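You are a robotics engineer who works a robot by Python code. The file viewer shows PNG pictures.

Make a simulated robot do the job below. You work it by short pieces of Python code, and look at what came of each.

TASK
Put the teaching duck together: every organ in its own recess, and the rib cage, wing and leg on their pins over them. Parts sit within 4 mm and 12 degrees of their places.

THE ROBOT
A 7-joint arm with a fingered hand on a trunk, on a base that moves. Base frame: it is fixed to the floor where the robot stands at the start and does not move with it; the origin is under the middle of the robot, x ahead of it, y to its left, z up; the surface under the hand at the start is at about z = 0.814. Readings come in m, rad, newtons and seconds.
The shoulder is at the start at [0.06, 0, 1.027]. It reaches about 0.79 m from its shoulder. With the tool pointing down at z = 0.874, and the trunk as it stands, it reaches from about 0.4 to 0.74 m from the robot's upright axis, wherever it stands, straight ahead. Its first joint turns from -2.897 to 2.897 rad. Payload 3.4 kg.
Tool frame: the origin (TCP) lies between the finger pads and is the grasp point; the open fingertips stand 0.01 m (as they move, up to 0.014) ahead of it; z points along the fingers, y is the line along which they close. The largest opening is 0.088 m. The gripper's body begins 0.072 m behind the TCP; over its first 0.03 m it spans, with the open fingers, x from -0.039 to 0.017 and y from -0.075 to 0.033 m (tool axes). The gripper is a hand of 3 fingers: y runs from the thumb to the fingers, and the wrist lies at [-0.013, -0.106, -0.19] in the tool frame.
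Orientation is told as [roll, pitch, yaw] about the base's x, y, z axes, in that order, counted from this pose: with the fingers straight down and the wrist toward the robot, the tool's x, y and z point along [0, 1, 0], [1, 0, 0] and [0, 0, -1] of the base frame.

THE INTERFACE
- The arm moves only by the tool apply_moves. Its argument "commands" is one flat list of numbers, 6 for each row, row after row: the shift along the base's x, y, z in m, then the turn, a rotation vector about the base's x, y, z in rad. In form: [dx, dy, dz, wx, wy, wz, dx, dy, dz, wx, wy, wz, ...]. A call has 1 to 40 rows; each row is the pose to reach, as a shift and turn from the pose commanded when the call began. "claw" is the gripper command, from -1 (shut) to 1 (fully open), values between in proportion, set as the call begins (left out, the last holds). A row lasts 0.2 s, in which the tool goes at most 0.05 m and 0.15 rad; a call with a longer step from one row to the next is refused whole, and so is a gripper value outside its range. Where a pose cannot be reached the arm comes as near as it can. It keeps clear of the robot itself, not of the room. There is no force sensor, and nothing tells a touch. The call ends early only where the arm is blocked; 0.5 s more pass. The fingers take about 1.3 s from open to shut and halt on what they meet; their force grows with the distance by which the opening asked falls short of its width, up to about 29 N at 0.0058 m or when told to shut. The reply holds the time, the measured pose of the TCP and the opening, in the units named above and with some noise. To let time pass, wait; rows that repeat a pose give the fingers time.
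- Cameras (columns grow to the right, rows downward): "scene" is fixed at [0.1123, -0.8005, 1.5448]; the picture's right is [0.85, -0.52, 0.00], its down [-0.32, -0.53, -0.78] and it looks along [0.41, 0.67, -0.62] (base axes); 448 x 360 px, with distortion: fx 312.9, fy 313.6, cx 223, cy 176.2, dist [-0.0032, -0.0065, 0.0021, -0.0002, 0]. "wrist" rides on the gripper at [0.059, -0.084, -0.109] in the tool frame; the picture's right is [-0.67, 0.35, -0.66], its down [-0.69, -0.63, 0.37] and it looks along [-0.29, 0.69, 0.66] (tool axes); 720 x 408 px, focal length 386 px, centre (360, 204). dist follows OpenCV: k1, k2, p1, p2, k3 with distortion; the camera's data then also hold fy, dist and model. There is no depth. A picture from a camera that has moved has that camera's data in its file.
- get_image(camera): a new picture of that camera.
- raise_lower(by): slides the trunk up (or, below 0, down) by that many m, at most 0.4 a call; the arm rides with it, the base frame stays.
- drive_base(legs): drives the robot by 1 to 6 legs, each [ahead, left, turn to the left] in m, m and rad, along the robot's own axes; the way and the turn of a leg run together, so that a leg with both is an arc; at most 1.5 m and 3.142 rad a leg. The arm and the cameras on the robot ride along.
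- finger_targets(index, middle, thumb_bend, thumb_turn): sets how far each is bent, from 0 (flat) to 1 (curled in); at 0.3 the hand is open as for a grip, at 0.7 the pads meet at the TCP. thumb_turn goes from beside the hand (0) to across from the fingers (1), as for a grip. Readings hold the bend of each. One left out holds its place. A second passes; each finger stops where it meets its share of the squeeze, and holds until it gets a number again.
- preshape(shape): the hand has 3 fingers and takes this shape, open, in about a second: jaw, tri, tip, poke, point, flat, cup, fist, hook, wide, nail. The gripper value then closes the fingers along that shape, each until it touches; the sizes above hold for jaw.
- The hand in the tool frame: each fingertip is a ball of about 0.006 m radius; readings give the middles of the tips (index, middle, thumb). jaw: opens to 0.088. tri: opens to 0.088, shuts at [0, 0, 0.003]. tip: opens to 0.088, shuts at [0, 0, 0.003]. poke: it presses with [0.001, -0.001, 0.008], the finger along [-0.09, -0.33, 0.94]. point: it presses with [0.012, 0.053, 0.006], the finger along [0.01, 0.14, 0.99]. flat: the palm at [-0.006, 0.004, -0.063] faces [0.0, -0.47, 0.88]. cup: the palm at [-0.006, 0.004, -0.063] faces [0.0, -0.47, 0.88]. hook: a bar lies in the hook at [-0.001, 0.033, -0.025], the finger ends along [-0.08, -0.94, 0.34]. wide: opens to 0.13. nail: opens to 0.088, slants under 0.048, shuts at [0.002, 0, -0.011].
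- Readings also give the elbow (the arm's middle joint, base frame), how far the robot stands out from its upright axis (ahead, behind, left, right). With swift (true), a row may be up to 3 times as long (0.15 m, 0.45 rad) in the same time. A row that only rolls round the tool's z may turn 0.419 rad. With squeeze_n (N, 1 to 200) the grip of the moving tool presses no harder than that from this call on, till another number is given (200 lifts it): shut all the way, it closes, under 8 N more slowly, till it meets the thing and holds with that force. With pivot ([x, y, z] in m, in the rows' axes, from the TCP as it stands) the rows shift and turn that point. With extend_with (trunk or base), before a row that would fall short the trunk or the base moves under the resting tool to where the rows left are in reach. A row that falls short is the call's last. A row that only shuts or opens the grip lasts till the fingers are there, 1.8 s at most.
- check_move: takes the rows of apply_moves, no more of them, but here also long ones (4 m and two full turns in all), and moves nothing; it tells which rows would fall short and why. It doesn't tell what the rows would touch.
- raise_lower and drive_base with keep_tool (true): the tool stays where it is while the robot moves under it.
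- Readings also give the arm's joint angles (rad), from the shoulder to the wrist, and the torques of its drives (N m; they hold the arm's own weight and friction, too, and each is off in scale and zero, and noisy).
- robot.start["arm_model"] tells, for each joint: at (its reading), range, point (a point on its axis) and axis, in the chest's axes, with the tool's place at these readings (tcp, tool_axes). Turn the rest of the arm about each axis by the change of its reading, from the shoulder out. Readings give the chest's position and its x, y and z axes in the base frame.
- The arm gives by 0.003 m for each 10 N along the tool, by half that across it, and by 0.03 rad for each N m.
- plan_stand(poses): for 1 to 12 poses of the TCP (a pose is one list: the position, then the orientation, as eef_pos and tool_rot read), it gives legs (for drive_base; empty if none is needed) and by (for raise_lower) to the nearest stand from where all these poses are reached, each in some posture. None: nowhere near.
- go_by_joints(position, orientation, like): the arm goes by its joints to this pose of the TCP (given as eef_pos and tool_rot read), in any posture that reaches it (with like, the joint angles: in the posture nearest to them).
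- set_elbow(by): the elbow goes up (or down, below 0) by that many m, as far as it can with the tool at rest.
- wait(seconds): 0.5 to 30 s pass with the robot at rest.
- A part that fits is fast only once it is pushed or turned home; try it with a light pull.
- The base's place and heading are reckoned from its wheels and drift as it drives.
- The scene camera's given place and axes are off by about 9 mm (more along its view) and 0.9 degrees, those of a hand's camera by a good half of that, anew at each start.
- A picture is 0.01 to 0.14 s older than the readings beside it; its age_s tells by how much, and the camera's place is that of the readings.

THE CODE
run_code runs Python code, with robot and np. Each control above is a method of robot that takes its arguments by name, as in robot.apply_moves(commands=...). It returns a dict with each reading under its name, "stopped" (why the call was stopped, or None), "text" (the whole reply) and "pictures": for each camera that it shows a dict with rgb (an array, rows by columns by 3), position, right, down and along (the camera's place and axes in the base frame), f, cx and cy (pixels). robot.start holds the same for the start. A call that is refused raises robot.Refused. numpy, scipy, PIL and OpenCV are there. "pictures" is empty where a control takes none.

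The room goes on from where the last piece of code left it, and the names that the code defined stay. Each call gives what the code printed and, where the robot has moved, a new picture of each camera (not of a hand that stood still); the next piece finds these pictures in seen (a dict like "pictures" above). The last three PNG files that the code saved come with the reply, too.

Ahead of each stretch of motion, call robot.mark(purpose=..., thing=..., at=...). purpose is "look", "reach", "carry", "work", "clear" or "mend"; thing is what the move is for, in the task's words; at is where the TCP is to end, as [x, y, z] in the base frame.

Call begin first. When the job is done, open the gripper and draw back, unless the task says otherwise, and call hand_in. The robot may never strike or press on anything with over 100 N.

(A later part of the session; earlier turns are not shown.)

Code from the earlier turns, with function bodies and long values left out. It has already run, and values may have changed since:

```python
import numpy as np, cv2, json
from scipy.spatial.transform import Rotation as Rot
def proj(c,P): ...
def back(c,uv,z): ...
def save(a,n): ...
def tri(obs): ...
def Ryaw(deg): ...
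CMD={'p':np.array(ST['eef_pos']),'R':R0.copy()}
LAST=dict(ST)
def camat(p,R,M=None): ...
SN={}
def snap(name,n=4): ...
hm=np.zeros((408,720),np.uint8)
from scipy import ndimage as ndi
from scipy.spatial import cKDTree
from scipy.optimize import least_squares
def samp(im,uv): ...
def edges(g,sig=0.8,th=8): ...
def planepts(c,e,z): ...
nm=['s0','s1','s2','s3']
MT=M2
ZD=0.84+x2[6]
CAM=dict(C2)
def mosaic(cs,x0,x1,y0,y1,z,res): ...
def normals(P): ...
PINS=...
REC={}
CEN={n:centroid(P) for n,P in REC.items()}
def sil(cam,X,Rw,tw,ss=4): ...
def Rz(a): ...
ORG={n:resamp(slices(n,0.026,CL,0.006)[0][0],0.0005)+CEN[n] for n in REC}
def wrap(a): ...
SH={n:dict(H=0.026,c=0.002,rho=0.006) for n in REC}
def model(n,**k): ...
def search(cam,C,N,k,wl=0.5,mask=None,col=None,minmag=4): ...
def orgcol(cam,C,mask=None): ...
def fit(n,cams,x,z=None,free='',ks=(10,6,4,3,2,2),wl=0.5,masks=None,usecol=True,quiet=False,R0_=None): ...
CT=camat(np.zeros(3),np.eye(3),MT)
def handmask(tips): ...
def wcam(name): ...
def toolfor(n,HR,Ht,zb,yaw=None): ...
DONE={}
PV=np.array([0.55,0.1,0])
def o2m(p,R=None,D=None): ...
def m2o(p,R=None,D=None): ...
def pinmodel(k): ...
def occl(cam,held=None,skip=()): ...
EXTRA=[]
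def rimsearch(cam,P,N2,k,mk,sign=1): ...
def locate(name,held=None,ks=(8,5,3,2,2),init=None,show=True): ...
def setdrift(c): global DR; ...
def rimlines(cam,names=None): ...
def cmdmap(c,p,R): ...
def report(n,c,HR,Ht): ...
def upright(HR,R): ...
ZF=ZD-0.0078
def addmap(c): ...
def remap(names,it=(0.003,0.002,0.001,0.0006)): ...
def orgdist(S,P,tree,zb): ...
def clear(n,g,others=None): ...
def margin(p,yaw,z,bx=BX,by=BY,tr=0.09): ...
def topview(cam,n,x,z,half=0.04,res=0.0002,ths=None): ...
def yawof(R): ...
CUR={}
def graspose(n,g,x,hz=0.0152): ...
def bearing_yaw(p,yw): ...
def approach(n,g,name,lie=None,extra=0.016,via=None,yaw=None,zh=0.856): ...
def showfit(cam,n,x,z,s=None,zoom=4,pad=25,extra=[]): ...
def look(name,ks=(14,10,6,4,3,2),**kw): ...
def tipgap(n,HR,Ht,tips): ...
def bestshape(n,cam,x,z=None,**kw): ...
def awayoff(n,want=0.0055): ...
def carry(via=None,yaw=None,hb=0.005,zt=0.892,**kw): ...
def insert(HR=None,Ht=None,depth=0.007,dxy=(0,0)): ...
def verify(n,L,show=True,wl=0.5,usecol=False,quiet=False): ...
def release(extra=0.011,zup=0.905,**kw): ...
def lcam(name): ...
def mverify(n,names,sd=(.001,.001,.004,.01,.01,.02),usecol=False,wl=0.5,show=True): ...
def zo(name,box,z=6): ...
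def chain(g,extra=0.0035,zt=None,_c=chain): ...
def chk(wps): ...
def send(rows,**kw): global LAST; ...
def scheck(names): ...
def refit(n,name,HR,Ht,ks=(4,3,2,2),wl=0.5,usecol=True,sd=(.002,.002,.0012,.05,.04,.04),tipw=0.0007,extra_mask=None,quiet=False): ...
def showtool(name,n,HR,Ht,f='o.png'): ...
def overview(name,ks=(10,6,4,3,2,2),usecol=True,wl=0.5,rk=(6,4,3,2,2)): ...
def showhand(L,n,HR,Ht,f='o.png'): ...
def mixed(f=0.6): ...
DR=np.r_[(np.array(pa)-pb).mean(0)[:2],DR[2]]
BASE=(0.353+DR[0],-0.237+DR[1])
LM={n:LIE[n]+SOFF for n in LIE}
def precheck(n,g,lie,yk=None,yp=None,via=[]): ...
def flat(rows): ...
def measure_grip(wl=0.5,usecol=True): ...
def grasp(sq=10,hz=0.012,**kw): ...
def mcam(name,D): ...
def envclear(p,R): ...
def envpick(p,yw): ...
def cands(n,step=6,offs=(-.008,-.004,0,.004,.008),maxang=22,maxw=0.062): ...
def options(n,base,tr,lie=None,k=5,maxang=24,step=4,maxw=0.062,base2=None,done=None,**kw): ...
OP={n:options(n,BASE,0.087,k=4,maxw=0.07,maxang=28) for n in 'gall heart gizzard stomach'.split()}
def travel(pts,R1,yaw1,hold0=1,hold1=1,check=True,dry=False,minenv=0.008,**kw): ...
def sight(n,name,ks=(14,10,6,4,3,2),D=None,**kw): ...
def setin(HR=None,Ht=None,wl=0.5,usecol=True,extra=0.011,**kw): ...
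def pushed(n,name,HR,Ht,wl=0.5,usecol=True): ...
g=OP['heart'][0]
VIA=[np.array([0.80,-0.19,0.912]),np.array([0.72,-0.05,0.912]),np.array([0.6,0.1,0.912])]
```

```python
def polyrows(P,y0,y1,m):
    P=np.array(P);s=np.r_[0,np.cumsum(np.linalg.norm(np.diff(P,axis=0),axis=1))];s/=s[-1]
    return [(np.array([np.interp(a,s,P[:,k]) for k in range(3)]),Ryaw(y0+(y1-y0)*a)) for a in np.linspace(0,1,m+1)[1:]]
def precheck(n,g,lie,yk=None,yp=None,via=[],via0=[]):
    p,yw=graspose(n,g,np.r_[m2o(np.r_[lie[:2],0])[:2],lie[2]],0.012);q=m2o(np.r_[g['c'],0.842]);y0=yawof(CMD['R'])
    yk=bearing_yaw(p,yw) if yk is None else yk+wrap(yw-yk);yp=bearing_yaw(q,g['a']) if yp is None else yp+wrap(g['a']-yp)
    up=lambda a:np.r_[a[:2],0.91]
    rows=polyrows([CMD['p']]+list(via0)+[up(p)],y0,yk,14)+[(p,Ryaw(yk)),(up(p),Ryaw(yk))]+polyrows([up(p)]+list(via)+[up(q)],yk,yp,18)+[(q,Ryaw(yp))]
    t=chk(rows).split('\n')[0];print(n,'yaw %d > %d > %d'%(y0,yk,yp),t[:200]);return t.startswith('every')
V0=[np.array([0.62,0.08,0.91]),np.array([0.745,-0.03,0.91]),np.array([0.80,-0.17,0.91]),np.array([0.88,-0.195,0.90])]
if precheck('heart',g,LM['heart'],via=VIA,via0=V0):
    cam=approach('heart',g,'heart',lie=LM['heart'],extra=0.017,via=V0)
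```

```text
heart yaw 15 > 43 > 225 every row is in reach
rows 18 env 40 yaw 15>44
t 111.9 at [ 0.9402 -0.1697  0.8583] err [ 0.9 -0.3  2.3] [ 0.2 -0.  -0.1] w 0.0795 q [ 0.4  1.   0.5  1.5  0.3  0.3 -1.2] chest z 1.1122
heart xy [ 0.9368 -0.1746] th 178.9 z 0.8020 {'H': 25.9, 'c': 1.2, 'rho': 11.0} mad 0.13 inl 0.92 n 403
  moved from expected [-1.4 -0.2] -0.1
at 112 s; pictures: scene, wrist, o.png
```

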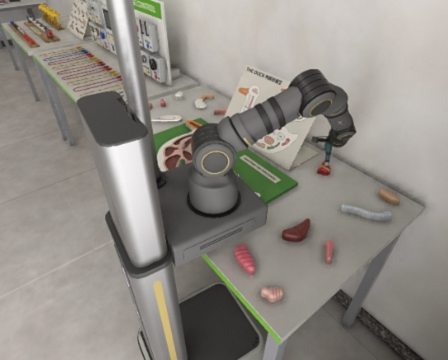

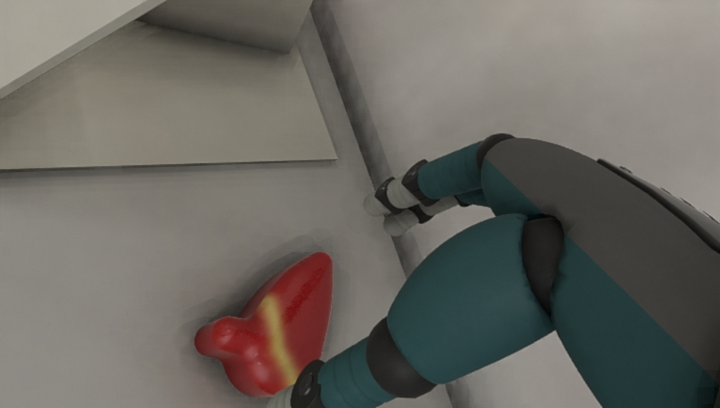

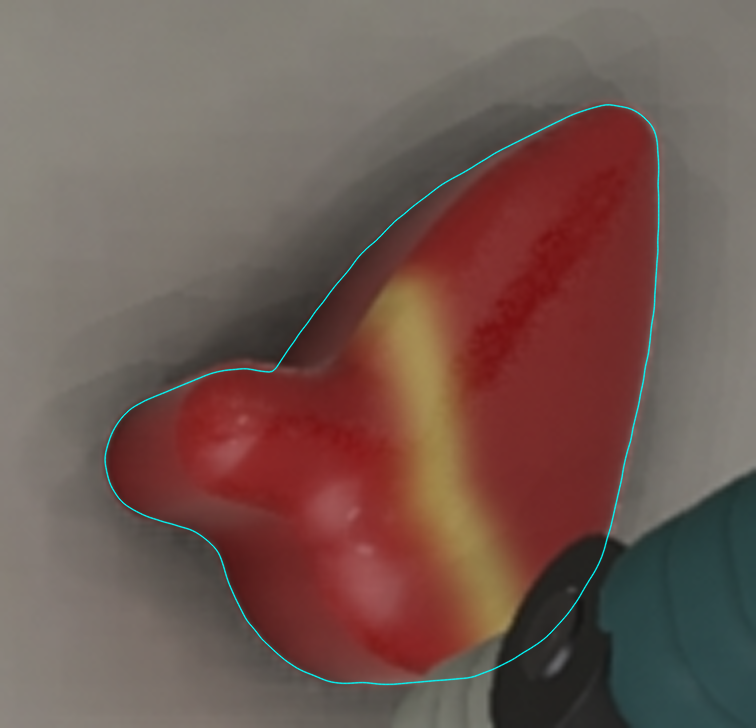

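```python
ok=grasp(sq=9,hz=0.0115);print(LAST['fingertips'])
```

```text
t 113.0 at [ 0.9388 -0.1703  0.8178] err [ 1.3 -0.7  3.1] [ 0.2  0.1 -0. ] w 0.0795 q [ 0.4  1.1  0.5  1.5  0.3  0.3 -1.2] chest z 1.1122
t 114.7 at [ 0.9387 -0.1703  0.8179] err [ 1.2 -0.7  3.2] [ 0.2 -0.  -0. ] w 0.0598 q [ 0.4  1.1  0.5  1.5  0.3  0.3 -1.2] chest z 1.1123
heart xy [ 0.9382 -0.1747] th 177.6 z 0.8020 {'H': 23.8, 'c': 1.2, 'rho': 8.0} mad 0.23 inl 0.97 n 244
  pushed [ 1.4 -0.1] -1.2 Ht [-3.6 -3.2 15. ]
in hand change mm [0.1 0.1 0. ] deg [ 0.9 -0.8 -0. ] bottom moved [-0.1 -0.1 -0.1] gaps [-2.  -0.9 -3.2] h [12.8 12.4 10.6] mad 0.13 inl 0.99 n 243
grip ok True tilt 1.3
[[0.0062, 0.0336, 0.0029], [-0.0101, 0.039, 0.0031], [0.0001, -0.0341, 0.0039]]
at 115 s; pictures: scene, wrist, g.png
```

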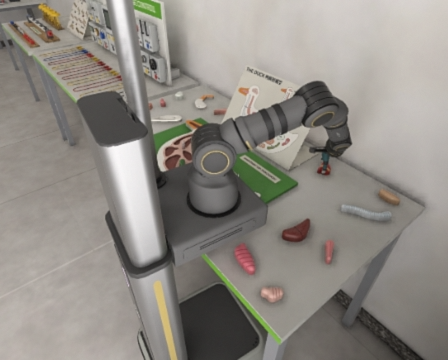

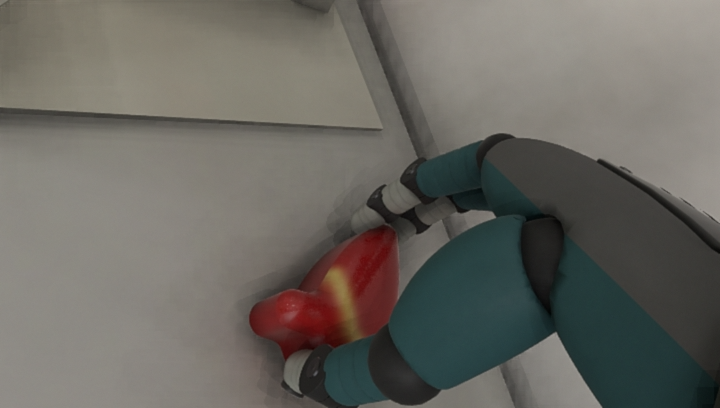

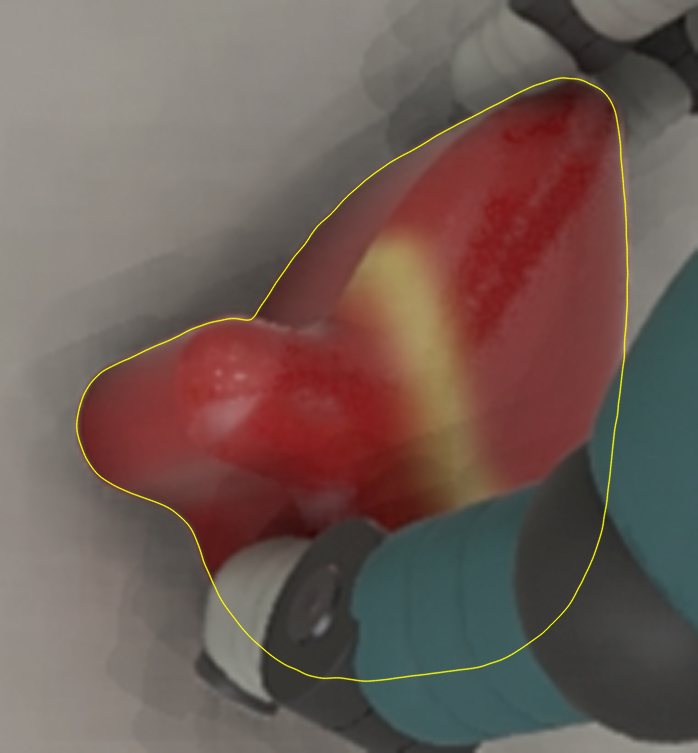

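```python
L=carry(via=VIA,yaw=225,hb=0.007)
mverify('gizzard',['gizzard_v','heart_o'],usecol=True);
```

```text
Traceback (most recent call last):
  File "code72", line 1, in <module>
    L=carry(via=VIA,yaw=225,hb=0.007)
  File "code39", line 30, in carry
    travel(pts,Rp,yw,hold0=1 if p0[2]<0.87 else 0,hold1=2);return overview(n+'_o',**kw)
    ~~~~~~^^^^^^^^^^^^^^^^^^^^^^^^^^^^^^^^^^^^^^^^^^^^^^^^
  File "code61", line 12, in travel
    if e<minenv: raise RuntimeError('chart or wall too near %.3f'%e)
                 ^^^^^^^^^^^^^^^^^^^^^^^^^^^^^^^^^^^^^^^^^^^^^^^^^^^
RuntimeError: chart or wall too near 0.002
at 115 s; pictures: none, as the robot has not moved
```

```python
def carry(via=None,yaw=None,hb=0.007,zt=0.892,**kw):
    n,HR,Ht=CUR['n'],CUR['HR'],CUR['Ht'];off=awayoff(n);pp,Rp=m2o(*toolfor(n,HR,Ht,ZD+hb));pp[:2]+=off;pp[2]-=0.0022
    yw=np.degrees(np.arctan2(Rp[1,1],Rp[0,1]));yw=bearing_yaw(pp,yw) if yaw is None else yaw+wrap(yw-yaw)
    robot.mark(purpose='carry',thing=CUR['label'],at=[float(a) for a in pp-[0,0,hb+0.005]])
    p0=CMD['p'].copy();zt=zt+Ht[2];d=(via[0] if via else pp)-p0;d[2]=0;d/=np.linalg.norm(d)
    pts=([np.r_[p0[:2],p0[2]+0.045],np.r_[(p0+d*0.04)[:2],zt+0.003]] if p0[2]<0.87 else [])+(via or [])+[np.r_[pp[:2],zt+0.012],np.r_[pp[:2],zt-0.025],pp]
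    travel(pts,Rp,yw,hold0=2 if p0[2]<0.87 else 0,hold1=2);return overview(n+'_o',**kw)
VIA=[np.array([0.81,-0.21,0.912]),np.array([0.72,-0.06,0.912]),np.array([0.6,0.1,0.912])]
L=carry(via=VIA,yaw=225,hb=0.007)
mverify('gizzard',['gizzard_v','heart_o'],usecol=True);
```

```text
rows 30 env 42 yaw 43>226
t 121.5 at [0.4674 0.2037 0.8548] err [ 0.2 -1.4  2.1] [ 0.1 -0.2 -0.3] w 0.0611 q [-1.   1.4  0.9  0.9 -0.5  1.7 -2.3] chest z 1.1141
in hand change mm [-0.9 -1.2 -0.7] deg [ 0.5  0.1 -0.4] bottom moved [-0.9 -1.3 -0.7] gaps [-3.6 -0.4 -4.1] h [11.8 11.   9.6] mad 0.13 inl 1.00 n 238
locate d mm [1.3 0.4 1.9] deg [0.2  0.1  0.06] mad 0.19 inl 0.99 n 754
drift [ 5.4 -5.3] -0.39 dz 3.5
heart off mm [ 0.42 -0.3 ] bottom over top mm 8.3 rot deg [ 0.3 -0.2 -0.3]
heart off mm [0.67 1.24] bottom over top mm 9.0 rot deg [ 0.5 -0.6  0.2]
seat gizzard mm [ 1.2 -1.   0.6] deg [0.1 1.  0.9] mad 0.33 n 234
at 122 s; pictures: scene, wrist, o.png
```

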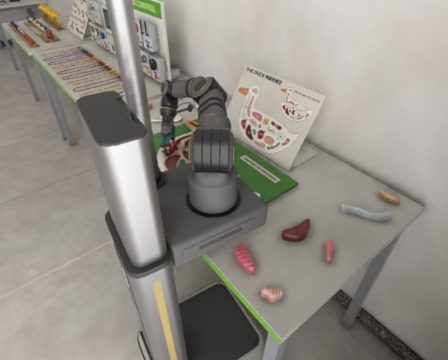

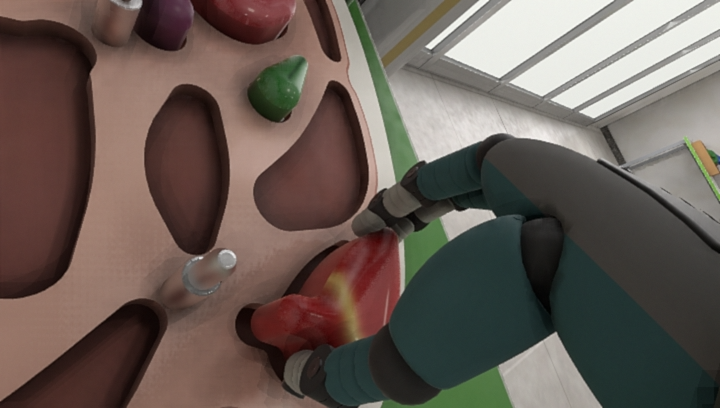

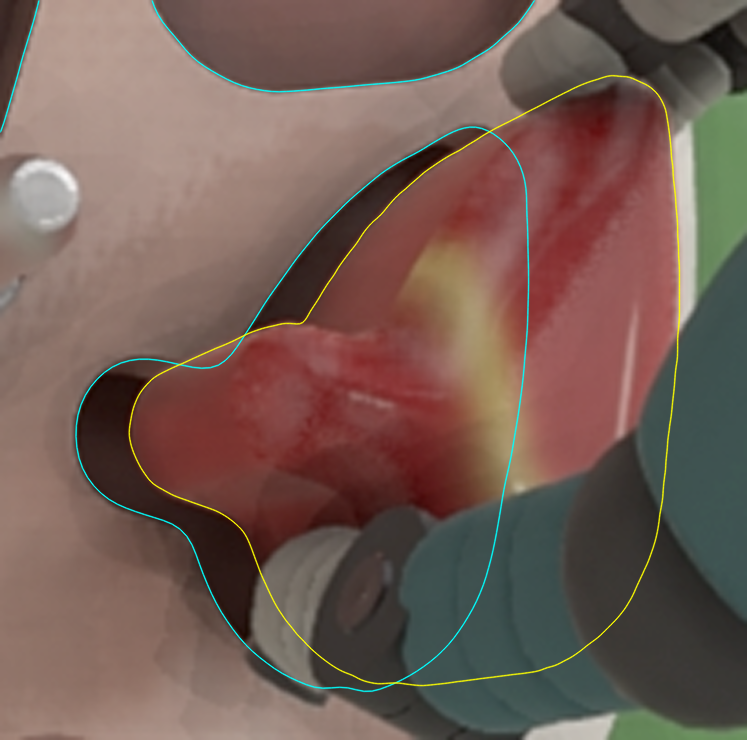

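```python
def insert(HR=None,Ht=None,depth=0.007,dxy=(0,0),mind=0.0042):
    n,L=CUR['n'],CUR['L']
    if HR is not None:CUR.update(HR=HR,Ht=Ht)
    HR,Ht=CUR['HR'],CUR['Ht'];T=(np.array(LAST['fingertips'])-Ht)@HR;depth=max(mind,min(depth,T[:,2].min()-0.006-0.0005))
    pin,Rp=toolfor(n,HR,Ht,ZD-depth);pin[:2]+=dxy;z0=(L['tool'][0]+L['tool'][1]@Ht)[2]
    zs=[max(z0-0.003,ZD+0.003),ZD+0.0015,ZD-depth/2,ZD-depth];rows=[cmdmap(L,pin+[0,0,z-(ZD-depth)],Rp) for z in zs]
    send(rows);name=n+'_i';snap(name);L2=locate(name,(n,HR,Ht));report(n,L2,HR,Ht);CUR['Li']=L2
    showhand(L2,n,HR,Ht);return L2
R1,t1=mixed();L=setin(R1,t1*0.7+CUR['Ht']*0.3,extra=0.011)
```

```text
t 122.6 at [0.4679 0.2034 0.8435] err [ 1.2 -1.   3.7] [-0.2 -0.4 -0.1] w 0.0611 q [-1.   1.4  0.9  0.8 -0.5  1.7 -2.3] chest z 1.1141
locate d mm [ 1.4 -0.4  1.5] deg [0.21 0.01 0.27] mad 0.19 inl 0.98 n 642
heart off mm [ 1.25 -0.55] bottom over top mm -3.9 rot deg [-0.1 -0.2  0.1]
outline shift px: median -0.2, 20/80% -0.5 -0.2, n 54
t 123.8 at [0.4676 0.2033 0.8431] err [ 0.9 -1.1  3.3] [-0.1 -0.3 -0.1] w 0.0726 q [-1.   1.4  0.9  0.8 -0.5  1.7 -2.3] chest z 1.1141
t 125.3 at [0.4674 0.2035 0.9071] err [ 0.7 -0.9  2.1] [ 0.  -0.6 -0.1] w 0.0742 q [-1.   1.3  0.9  0.9 -0.5  1.7 -2.3] chest z 1.1141
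locate d mm [0.6 0.5 1.6] deg [0.07 0.1  0.35] mad 0.12 inl 1.00 n 855
seat heart mm [0.1 0.2 3. ] deg [ 0.3 -1.  -0.1] mad 0.13 n 158
at 125 s; pictures: scene, wrist, v.png
```

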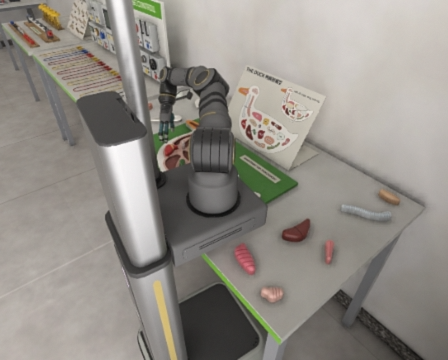

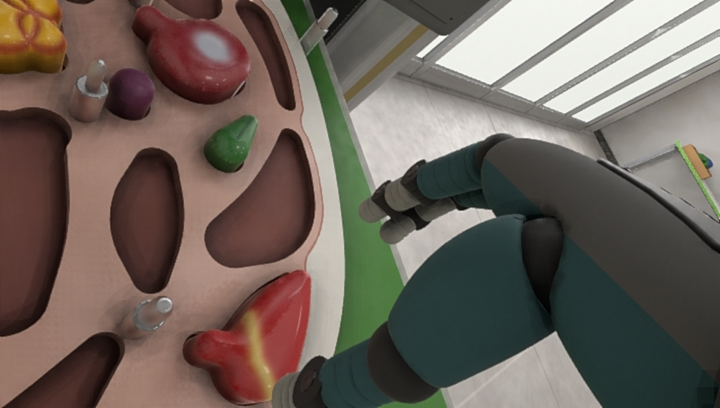

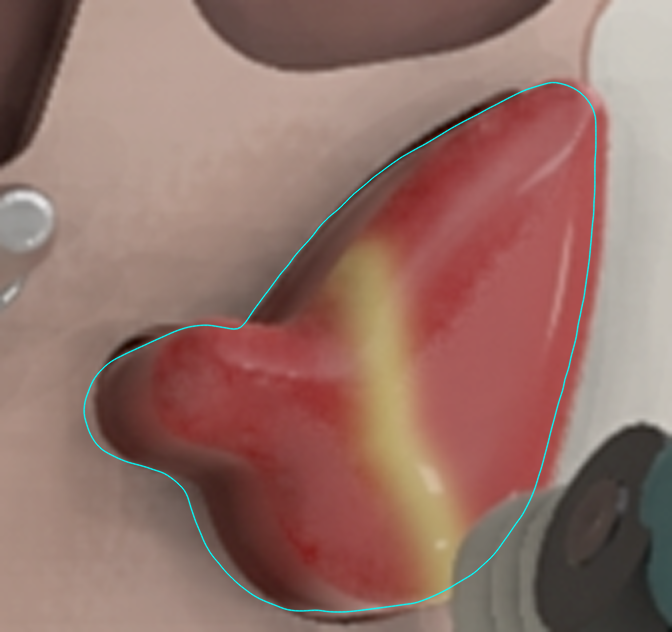

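```python
g=OP['stomach'][0]
V0=[np.array([0.62,0.07,0.91]),np.array([0.76,-0.14,0.91]),np.array([0.95,-0.385,0.90])]
VIA=[np.array([0.80,-0.22,0.912]),np.array([0.68,-0.02,0.912])]
if precheck('stomach',g,LM['stomach'],via=VIA,via0=V0):
    cam=approach('stomach',g,'stomach',lie=LM['stomach'],extra=0.018,via=V0)
    fit('stomach',[cam],CUR['x']+[0,0,np.pi],free='H',ks=(6,4,3,2,2));
```

```text
stomach yaw 226 > 5 > 171 every row is in reach
rows 31 env 12 yaw 226>5
t 132.4 at [ 1.0113 -0.4017  0.8594] err [ 0.5 -1.   3.4] [ 0.1 -0.2  0.1] w 0.0464 q [ 0.5  1.1  0.2  1.   0.3  0.4 -0.8] chest z 1.1153
stomach xy [ 1.0084 -0.4062] th -166.9 z 0.8020 {'H': 27.1, 'c': 1.2, 'rho': 11.0} mad 0.12 inl 0.99 n 299
  moved from expected [-3.4 -4.5] -0.5
stomach xy [ 1.0066 -0.4069] th 6.8 z 0.8020 {'H': 27.9, 'c': 1.2, 'rho': 11.0} mad 0.63 inl 0.61 n 286
at 132 s; pictures: scene, wrist, o.png
```

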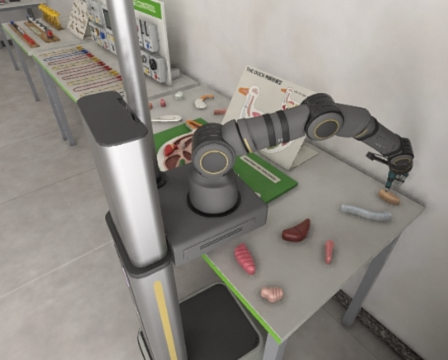

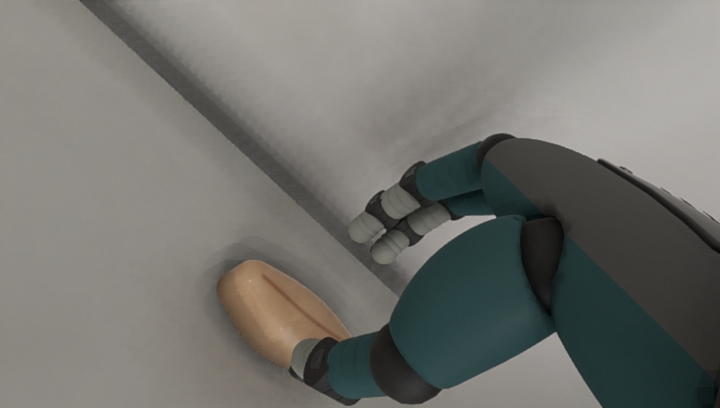

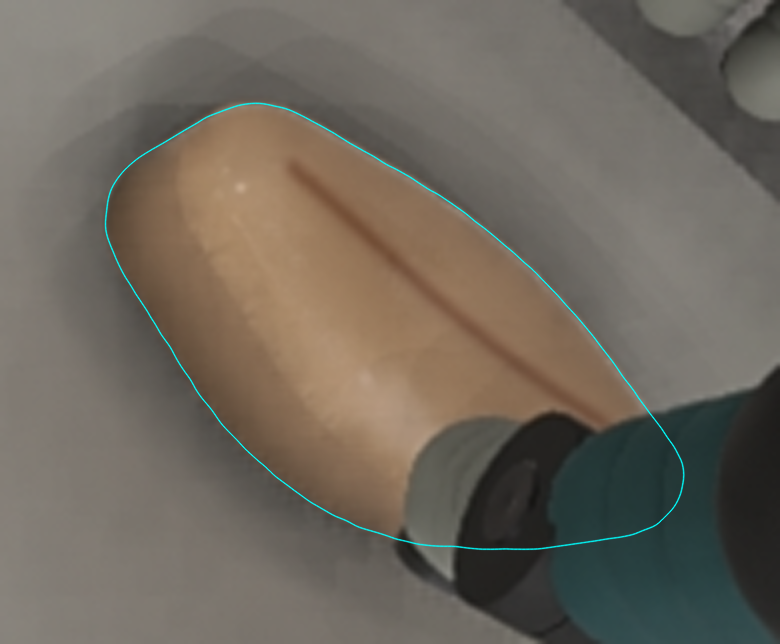

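```python
def setdrift(c,w=0.3):
    global DR
    p,R=SN[c['name']]['cmd'];q,Q=c['tool'];a=Rot.from_matrix(Q@R.T).as_rotvec()[2];a=DR[2]*(1-w)+a*w;t=q-(Rz(a)@(p-PV)+PV);DR=np.array([t[0],t[1],a]);print('drift',np.round(DR[:2]*1e3,1),round(np.degrees(a),2),'dz',round(t[2]*1e3,1))
DR[2]=np.radians(-0.1)
if grasp(hz=0.013): L=carry(via=VIA,yaw=171,hb=0.007)
mverify('heart',['heart_v','stomach_o'],usecol=True);mverify('gizzard',['gizzard_v','heart_v','stomach_o'],usecol=True);
```

```text
t 133.6 at [ 1.0088 -0.4051  0.8181] err [ 1.3 -0.6  2.1] [ 0.2 -0.1 -0. ] w 0.0464 q [ 0.5  1.2  0.2  1.   0.3  0.4 -0.8] chest z 1.1153
t 135.3 at [ 1.0087 -0.4052  0.8189] err [ 1.2 -0.7  2.9] [ 0.2 -0.  -0. ] w 0.0227 q [ 0.5  1.2  0.2  1.   0.3  0.4 -0.8] chest z 1.1153
stomach xy [ 1.0058 -0.4072] th -163.2 z 0.8020 {'H': 25.0, 'c': 1.2, 'rho': 8.0} mad 0.17 inl 1.00 n 203
  pushed [-2.6 -1.1] 3.7 Ht [-2.6 -2.3 16.2]
in hand change mm [-0.2  0.5  0.7] deg [ 1.8 -0.2 -0.1] bottom moved [-0.2  0.1  0.6] gaps [-1.8 -2.6 -3.4] h [14.1 14.3 15.2] mad 0.13 inl 1.00 n 202
grip ok True tilt 1.9
rows 27 env 13 yaw 5>168
t 141.9 at [0.5116 0.1425 0.8582] err [ 1.2 -1.5  3.6] [-0.4  0.2 -0.1] w 0.0197 q [-0.3  1.1  0.9  1.7 -0.2  0.9 -1.7] chest z 1.1137
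in hand change mm [-0.8 -0.4  0.6] deg [-0.2  1.7  0.8] bottom moved [-0.4 -0.4  0.7] gaps [-3.3 -2.6 -3.7] h [13.3 14.8 13.8] mad 0.14 inl 0.99 n 194
locate d mm [1.6 0.4 1.6] deg [-0.01 -0.11  0.06] mad 0.10 inl 1.00 n 408
drift [ 7.2 -4.9] -0.12 dz 4.1
stomach off mm [1.88 0.34] bottom over top mm 8.9 rot deg [-0.4 -0.  -0.1]
stomach off mm [2.29 0.63] bottom over top mm 8.2 rot deg [-2.1  0.5 -0.8]
seat heart mm [0.4 0.3 3.4] deg [ 0.3 -1.1 -0.2] mad 0.15 n 159
seat gizzard mm [ 1.1 -0.5  1.1] deg [ 1.6 -1.5  1. ] mad 0.37 n 732
at 142 s; pictures: scene, wrist, g.png, o.png
```

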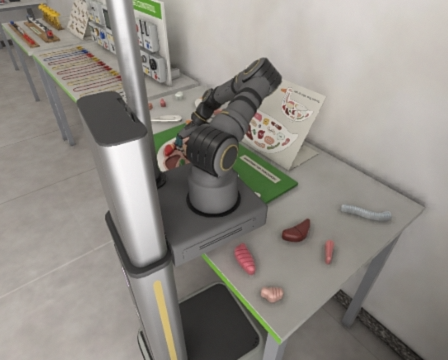

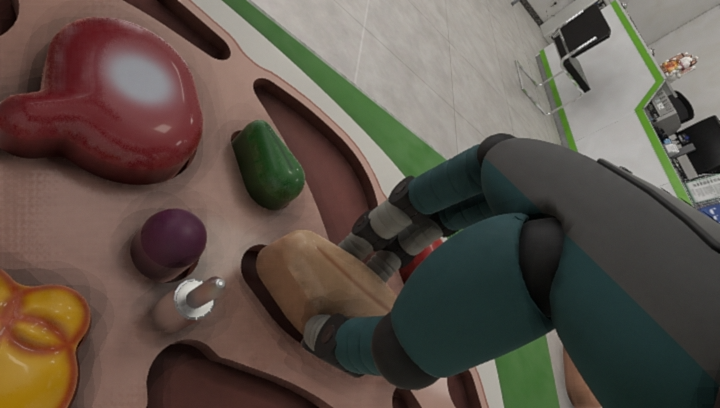

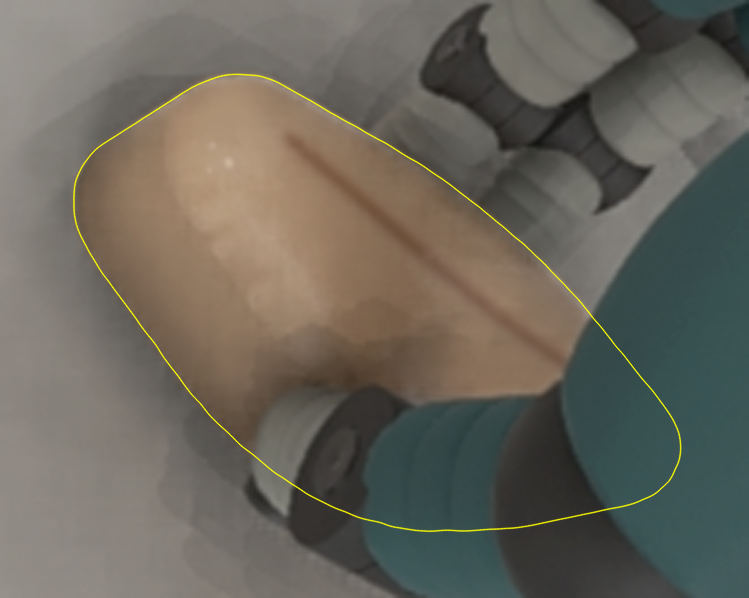

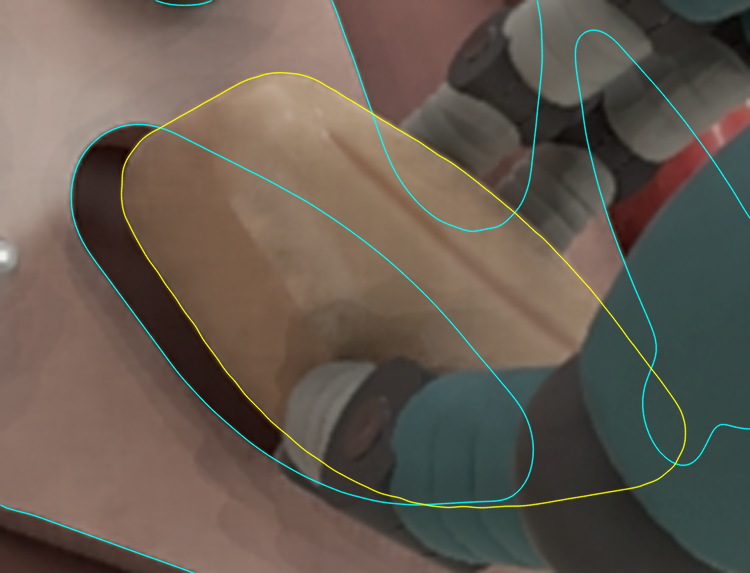

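```python
def nearbias(b=0.0005):
    L=CUR['L'];d=L['position'][:2]-CEN[CUR['n']];return d/np.linalg.norm(d)*b
L=setin(dxy=nearbias(),extra=0.011)
OP['liver']=options('liver',BASE,0.087,k=3)
```

```text
t 142.9 at [0.5086 0.142  0.8428] err [ 0.3 -0.3  3.3] [-0.5 -0.2  0.1] w 0.0197 q [-0.3  1.1  0.9  1.7 -0.3  0.8 -1.8] chest z 1.1137
locate d mm [-0.1 -0.5  1.6] deg [-0.05  0.04  0.12] mad 0.10 inl 1.00 n 286
stomach off mm [-0.06 -1.06] bottom over top mm -6.7 rot deg [-0.2 -0.1  0.2]
outline shift px: median 0.0, 20/80% -0.1 0.2, n 64
t 144.6 at [0.5089 0.1425 0.8428] err [0.6 0.2 3.3] [-0.7 -0.3  0. ] w 0.0365 q [-0.3  1.1  0.9  1.7 -0.3  0.8 -1.8] chest z 1.1137
t 146.1 at [0.5091 0.1426 0.9077] err [0.8 0.3 2.7] [-0.7 -0.2  0.1] w 0.0359 q [-0.3  1.   1.   1.8 -0.2  0.9 -1.7] chest z 1.1137
locate d mm [-1.  -0.5  1.3] deg [ 0.03 -0.03  0.12] mad 0.08 inl 0.99 n 537
seat stomach mm [-0.1 -0.9  2. ] deg [ 0.4 -0.1 -0.1] mad 0.11 n 131
liver 0 pick 88 place -40 o0 w44 q4 pin54 gall-6 reach 11/114 env 264 s5.5
liver 1 pick -112 place 120 o0 w48 q21 pin66 gall-5 reach 11/68 env 223 s7.0
liver 2 pick -80 place 152 o0 w44 q12 pin58 gall-4 reach -36/121 env 220 s10.2
at 146 s; pictures: scene, wrist, v.png
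```

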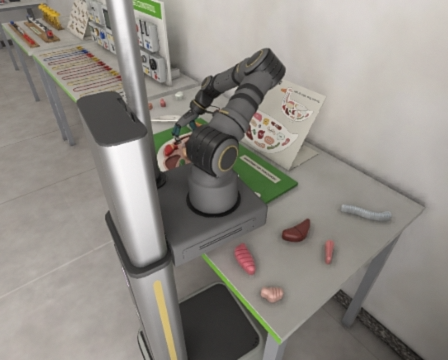

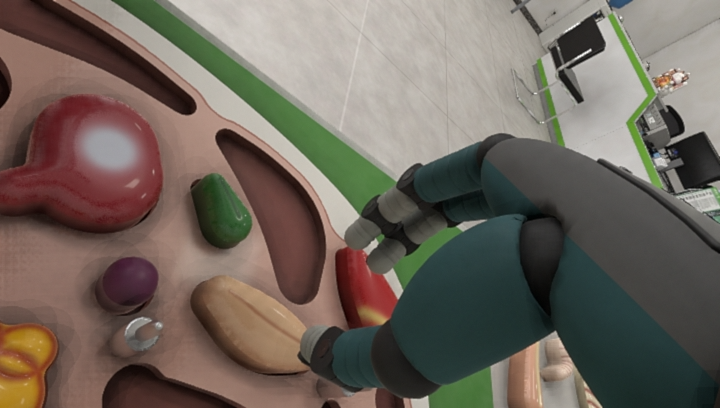

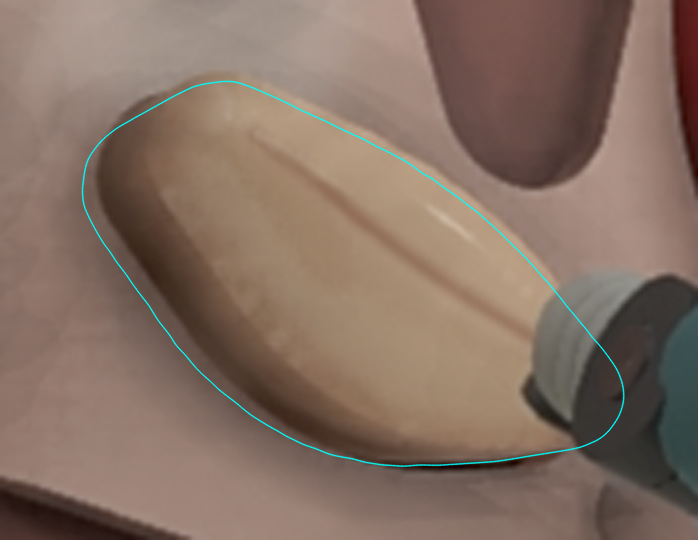

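```python
def spot(c,guess):
    uv=proj(c,np.array(guess));im=c['rgb'].astype(float);yy,xx=np.mgrid[:408,:720];k=np.hypot(xx-uv[0],yy-uv[1])<45
    w=k&(im[...,2]>0.88*im[...,0])&(im[...,2]>80)&(c['mask']==0);l,nn=ndi.label(w);i=l[int(uv[1]),int(uv[0])] or np.bincount(l[l>0]).argmax();return np.array([xx[l==i].mean(),yy[l==i].mean()])
xg=m2o(np.r_[LM['gizzard'][:2],0.828]);cs=[wcam('gall_h'),wcam('gizzard_h')]
print('table',tri([(c,spot(c,xg)) for c in cs]))
cs=[lcam(k) for k in('gizzard_v','heart_v','stomach_o','stomach_v')]
P,e=tri([(c,spot(c,np.r_[CEN['gizzard'],0.852])) for c in cs]);print('seated',P,e,P[2]-ZF,P[:2]-CEN['gizzard'])
def drawgrip(n,g,half=0.075,res=0.0003,extra=0.003):
    c=g['c'];o=np.full((int(2*half/res),)*2+(3,),255,np.uint8);T=lambda P:np.round(np.c_[(c[1]+half-P[:,1])/res,(c[0]+half-P[:,0])/res]).astype(np.int32)
    for m in ORG: cv2.polylines(o,[T(ORG[m])],True,(200,0,0) if m==n else (0,0,0) if m in DONE else (190,190,190),1,cv2.LINE_AA)
    for p in PINS.values(): cv2.circle(o,tuple(int(a) for a in T(np.array([p]))[0]),int(0.006/res),(0,0,255),1)
    for s in chain(g,extra)[[0,5,18,23,36,43]]: cv2.circle(o,tuple(int(a) for a in T(s[None,:2])[0]),int(s[3]/res),(0,160,0) if s[3]<0.0061 else (255,160,0),1)
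    return o
ob=options('liver',BASE,0.087,k=5,offs=np.arange(-.016,.0161,.002),maxang=24)
al=[g for g in cands('liver',step=4,offs=np.arange(-.02,.0201,.002),maxang=22)]
for g in sorted(al,key=lambda g:-min(g['d']['gall'],g['d']['stomach'],g['d']['heart']))[:12]: print(wrap(g['a']),round(g['off']*1e3),round(g['w']*1e3),round(g['q']),{k:round(g['d'][k]*1e3,1) for k in('gall','stomach','heart')},np.round(g['t']*1e3))
save(np.hstack([drawgrip('liver',g) for g in ob[:3]]),'o.png')
```

```text
table (array([ 0.97092338, -0.2633761 ,  0.8258477 ]), [array([-0. ,  0.3]), array([ 0.3, -0.2])])
seated [0.48541541 0.0416918  0.8507527 ] [array([0.4, 0.2]), array([-0.1,  0.3]), array([0.4, 0.2]), array([ 0.1, -0.2])] 0.02563028882542917 [-0.00169846  0.00071974]
liver 0 pick 88 place -40 o0 w44 q4 pin54 gall-6 reach 11/114 env 264 s5.5
liver 1 pick -112 place 120 o0 w48 q21 pin66 gall-5 reach 11/68 env 223 s7.0
liver 2 pick -83 place 148 o-2 w44 q4 pin58 gall-5 reach -32/116 env 220 s9.3
liver 3 pick 116 place -12 o-16 w38 q23 pin57 gall-11 reach 29/108 env 264 s13.5
152 -18 46 20 {'gall': np.float64(9.8), 'stomach': np.float64(8.5), 'heart': np.float64(11.2)} [ 32.  26. -29.]
156 -16 47 21 {'gall': np.float64(10.3), 'stomach': np.float64(8.3), 'heart': np.float64(15.9)} [ 32.  27. -30.]
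148 -18 45 22 {'gall': np.float64(7.6), 'stomach': np.float64(10.2), 'heart': np.float64(8.3)} [ 31.  26. -28.]
148 -16 45 19 {'gall': np.float64(5.8), 'stomach': np.float64(11.8), 'heart': np.float64(10.2)} [ 31.  26. -28.]
144 -18 44 20 {'gall': np.float64(5.5), 'stomach': np.float64(11.9), 'heart': np.float64(5.4)} [ 30.  25. -28.]
156 -20 47 21 {'gall': np.float64(14.2), 'stomach': np.float64(4.9), 'heart': np.float64(12.1)} [ 33.  26. -30.]
156 -10 47 21 {'gall': np.float64(4.7), 'stomach': np.float64(13.3), 'heart': np.float64(21.6)} [ 31.  28. -29.]
152 -12 46 16 {'gall': np.float64(4.4), 'stomach': np.float64(13.4), 'heart': np.float64(16.9)} [ 31.  27. -29.]
148 -14 45 16 {'gall': np.float64(4.1), 'stomach': np.float64(13.5), 'heart': np.float64(12.1)} [ 30.  26. -28.]
144 -16 44 16 {'gall': np.float64(3.8), 'stomach': np.float64(13.5), 'heart': np.float64(7.3)} [ 30.  26. -28.]
144 -20 43 21 {'gall': np.float64(7.2), 'stomach': np.float64(10.3), 'heart': np.float64(3.4)} [ 30.  25. -28.]
160 -6 47 19 {'gall': np.float64(3.3), 'stomach': np.float64(15.0), 'heart': np.float64(28.1)} [ 31.  28. -29.]
at 146 s; pictures: o.png
```

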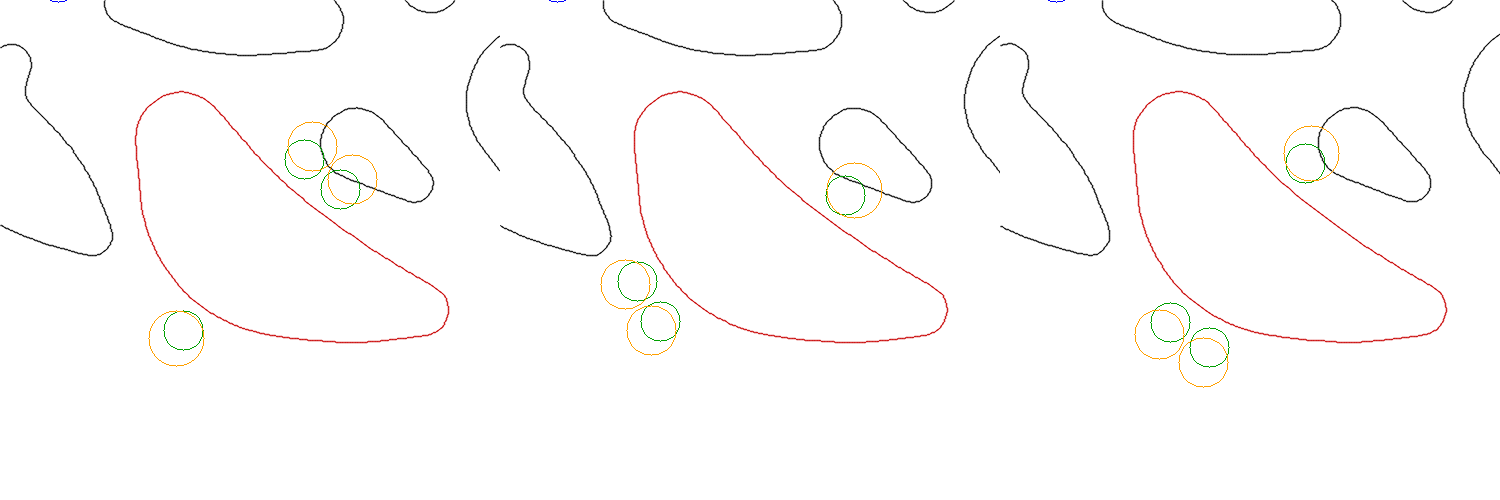

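```python
ZT=0.801
for n in REC:
    if n not in DONE: SH[n]=dict(H=0.0275,c=0.0012,rho=0.011)
for n in ('tongue','liver'): sight(n,'a0',D=[0.003,-0.0045,0])
sight('windpipe','caeca_h',D=[0.003,-0.0045,0],wl=1.5,usecol=False)
OP['tongue']=options('tongue',BASE,0.087,k=2);g=OP['tongue'][0]
V0=[np.array([0.66,0.0,0.91]),np.array([0.70,-0.25,0.91]),np.array([0.68,-0.41,0.90])]
VIA=[np.array([0.71,-0.25,0.912]),np.array([0.70,0.03,0.912])]
if precheck('tongue',g,LM['tongue'],via=VIA,via0=V0):
    cam=approach('tongue',g,'tongue',lie=LM['tongue'],extra=0.02,via=V0)
```

```text
tongue xy [ 0.6705 -0.4675] th 117.4 z 0.8010 {'H': 28.3, 'c': 1.2, 'rho': 11.0} mad 0.09 inl 1.00 n 192
  vs plan [ 2.1 -3.2] -1.6
liver xy [ 0.6428 -0.3667] th 128.9 z 0.8010 {'H': 27.2, 'c': 1.2, 'rho': 11.0} mad 0.12 inl 1.00 n 358
  vs plan [ 2.1 -2.6] 0.9
windpipe xy [ 0.8875 -0.425 ] th 118.7 z 0.8010 {'H': 28.9, 'c': 1.2, 'rho': 11.0} mad 0.28 inl 0.88 n 683
  vs plan [ 0.  -3.3] 0.7
tongue 0 pick 137 place 20 o0 w16 q12 pin150 none50 reach 21/17 env 83 s1.6
tongue 1 pick 109 place -8 o-8 w21 q21 pin156 none50 reach 80/-21 env 71 s8.6
tongue yaw 169 > 137 > 20 every row is in reach
rows 19 env 118 yaw 169>137
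t 151.0 at [ 0.6649 -0.4641  0.8597] err [ 0.8 -1.1  3.7] [-0.2  0.2  0.2] w 0.0359 q [ 1.2  1.   0.6  1.6 -0.4  1.4 -2.8] chest z 1.114
tongue xy [ 0.6624 -0.4638] th 117.6 z 0.8010 {'H': 28.7, 'c': 1.2, 'rho': 11.0} mad 0.13 inl 1.00 n 332
  moved from expected [-2.  -1.4] 0.0
at 151 s; pictures: scene, wrist, o.png
```

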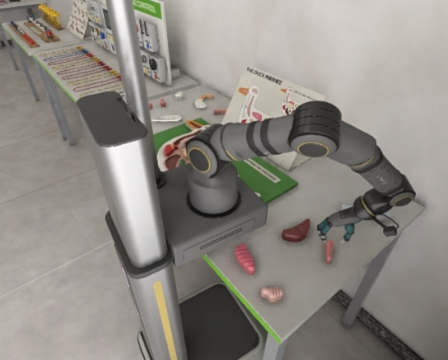

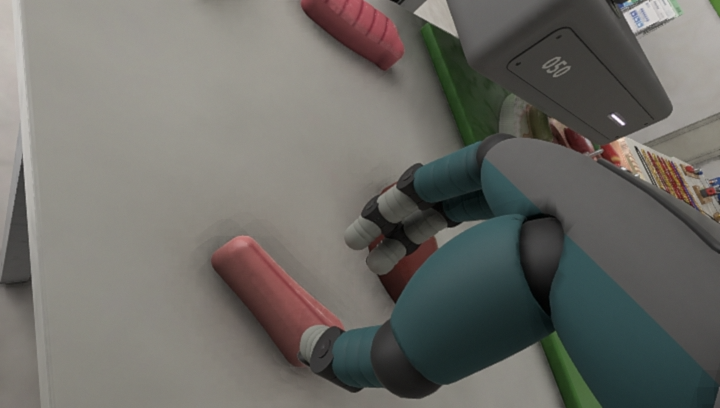

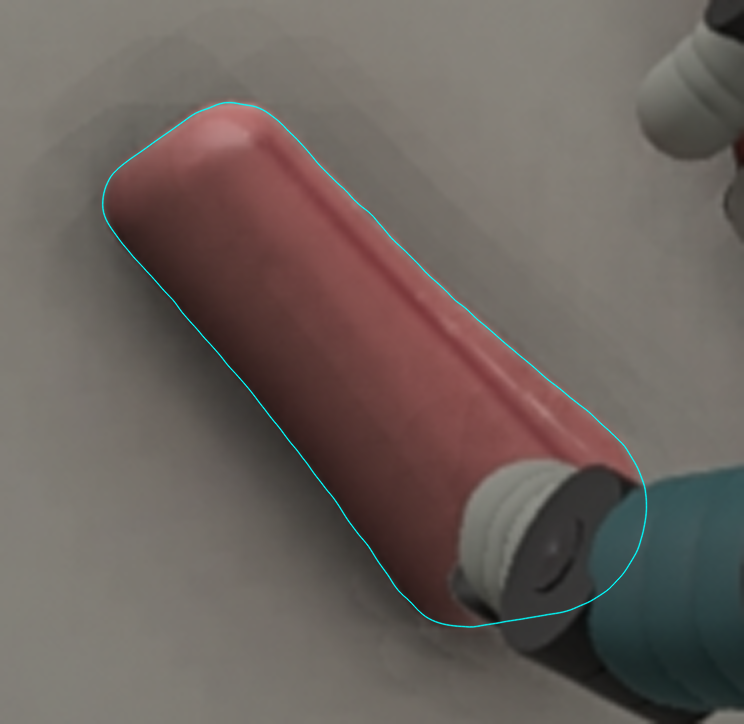

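```python
OUT=[]
def addouter(c,m=None):
    m=c.get('occ',hm) if m is None else m;im=c['rgb'].astype(np.float32);p,n,mg=edges(im[...,0],th=10);i=samp(im,p-2.5*n);o=samp(im,p+2.5*n)
    P,N=planepts(c,(p,n),ZD);N*=np.sign(((back(c,p+0.3*n,ZD)[:,:2]-P)*N).sum(1))[:,None]
    d=np.c_[P,np.full(len(P),ZD)]-c['position'];dn=d/np.linalg.norm(d,axis=1)[:,None];far=-(N*dn[:,:2]).sum(1)>0.05
    green=i[:,1]>1.25*i[:,0];white=(o[:,0]>125)&(o[:,2]>0.85*o[:,0]);orange=(o[:,0]>130)&(o[:,2]<0.5*o[:,0])&(P[:,1]>0.31)
    k=((green&white&far)|(orange&(i[:,0]<1.15*i[:,1])))&(samp(m,p)<0.01)&(p[:,0]>3)&(p[:,0]<716)&(p[:,1]>3)&(p[:,1]<404)&(np.linalg.norm(d,axis=1)<0.56)&(-dn[:,2]>0.5)
    k&=(P[:,0]>0.385)&(P[:,1]>-0.21)&(P[:,1]<0.40)&((P[:,0]<0.635)|((P[:,1]>0.2)&(P[:,0]<0.74)))
    OUT.append(np.c_[P[k],N[k],orange[k]])
for k in nm: addouter(CAM[k])
for k in ('a7','ovary_v','caeca_v','b_up','kidney_v','gall_v','gizzard_v','heart_v','stomach_v'):
    c=lcam(k);addouter(c,occl(c))
def buildouter():
    global OP_
    A=np.vstack(OUT);tr=cKDTree(A[:,:2]);keep=[];used=np.zeros(len(A),bool)
    for i in range(len(A)):
        if used[i]:continue
        j=np.array(tr.query_ball_point(A[i,:2],0.0012));j=j[A[j,2:4]@A[i,2:4]>0.8];used[j]=True
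        if len(j)>=2:
            m=A[j].mean(0);m[2:4]/=np.linalg.norm(m[2:4]);keep.append(m)
    OP_=np.array(keep)
buildouter()
def locate(name,held=None,ks=(8,5,3,2,2),init=None,show=True):
    cam=wcam(name);p0,R_=o2m(*SN[name]['tp']);d=np.array([0,0,0.0013,0,0,0.]) if init is None else np.array(init,float);d0=np.array([0,0,0.0013,0,0,0.])
    def mk(d):
        c=camat(p0+d[:3],Rot.from_rotvec(d[3:]).as_matrix()@R_,MT);c['rgb']=cam['rgb'];c['mask']=cam['mask'];return c
    v=OP_[:,:2]-mk(d)['position'][:2];vis=(-(OP_[:,2:4]*v).sum(1)>0.015)|(OP_[:,4]>0.5)
    cur=[(P,normals(P),1) for n,P in REC.items() if n not in DONE]+[(OP_[vis,:2],OP_[vis,2:4],1)]+EXTRA
    for it,k in enumerate(ks):
        c=mk(d)
        if it in(0,len(ks)-3):m=occl(c,held)
        S=[rimsearch(c,P,N,k,m,sg) for P,N,sg in cur];P3,N,E=[np.concatenate([s[i] for s in S]) for i in range(3)]
        def res(d): return np.r_[((proj(mk(d),P3)-E)*N).sum(1),(d-d0)/np.array([.01,.01,.0008,.002,.002,.01])*max(1,k/2)*1.5]
        def loss(z):
            f=max(0.5,k/4)**2;r=np.array([f*np.log1p(z/f),1/(1+z/f),-1/f/(1+z/f)**2]);r[0,-6:]=z[-6:];r[1,-6:]=1;r[2,-6:]=0;return r
        so=least_squares(res,d,loss=loss,x_scale=0.001);d=so.x
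    r=so.fun[:-6];c=mk(d);c['tool']=(p0+d[:3],Rot.from_rotvec(d[3:]).as_matrix()@R_);c['name']=name;c['occ']=m;c['E']=E;SN[name]['loc']=c['tool']
    print('locate d mm',np.round(d[:3]*1e3,1),'deg',np.round(np.degrees(d[3:]),2),'mad %.2f inl %.2f n %d'%(np.median(np.abs(r)),np.mean(np.abs(r)<1),len(r)))
    return c
o=mosaic(CAM.values(),0.38,0.74,-0.21,0.41,ZD,0.0008)
for q in OP_: o[min(int(round((0.74-q[0])/0.0008)),o.shape[0]-1),int(round((0.41-q[1])/0.0008))]=(255,0,255)
save(o,'c.png')
if grasp(hz=0.013): L=carry(via=VIA,yaw=20,hb=0.007)
```

```text
t 152.2 at [ 0.6627 -0.4645  0.8167] err [ 0.4 -0.6  2. ] [-0.1  0.4 -0.1] w 0.0359 q [ 1.1  1.1  0.6  1.6 -0.5  1.4 -2.8] chest z 1.114
t 153.9 at [ 0.6627 -0.4644  0.817 ] err [ 0.4 -0.5  2.3] [-0.3  0.2 -0. ] w 0.0121 q [ 1.1  1.1  0.6  1.6 -0.5  1.4 -2.8] chest z 1.114
tongue xy [ 0.6643 -0.4664] th 114.0 z 0.8010 {'H': 28.7, 'c': 1.2, 'rho': 11.0} mad 0.20 inl 1.00 n 233
  pushed [ 1.8 -2.6] -3.6 Ht [-0.  -3.3 15.4]
in hand change mm [-0.2  1.   1.4] deg [ 0.5 -0.5  0.4] bottom moved [-0.3  0.9  1.4] gaps [-0.2 -1.4 -1.9] h [13.9 13.8 15. ] mad 0.12 inl 1.00 n 224
grip ok True tilt 0.9
rows 25 env 88 yaw 137>23
t 160.5 at [0.6501 0.3398 0.8558] err [ 2.2 -0.   1.3] [ 0.1 -0.  -0. ] w 0.0118 q [-1.8  1.5 -1.1  0.9  0.8  0.7  0.7] chest z 1.114
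in hand change mm [-1.1 -0.4  0.8] deg [0.8 0.  0.7] bottom moved [-1.1 -0.6  0.8] gaps [-1.7 -1.4 -2.1] h [14.4 14.4 14.3] mad 0.16 inl 1.00 n 215
locate d mm [-1.4 -0.   1.1] deg [0.   0.01 0.05] mad 0.14 inl 0.98 n 100
drift [ 6.6 -4.8] -0.11 dz 2.4
tongue off mm [-0.67  0.14] bottom over top mm 7.2 rot deg [0.1 0.  0. ]
tongue off mm [-0.81 -1.1 ] bottom over top mm 6.4 rot deg [-0.3  0.8 -0.7]
at 160 s; pictures: scene, wrist, c.png, g.png, o.png
```

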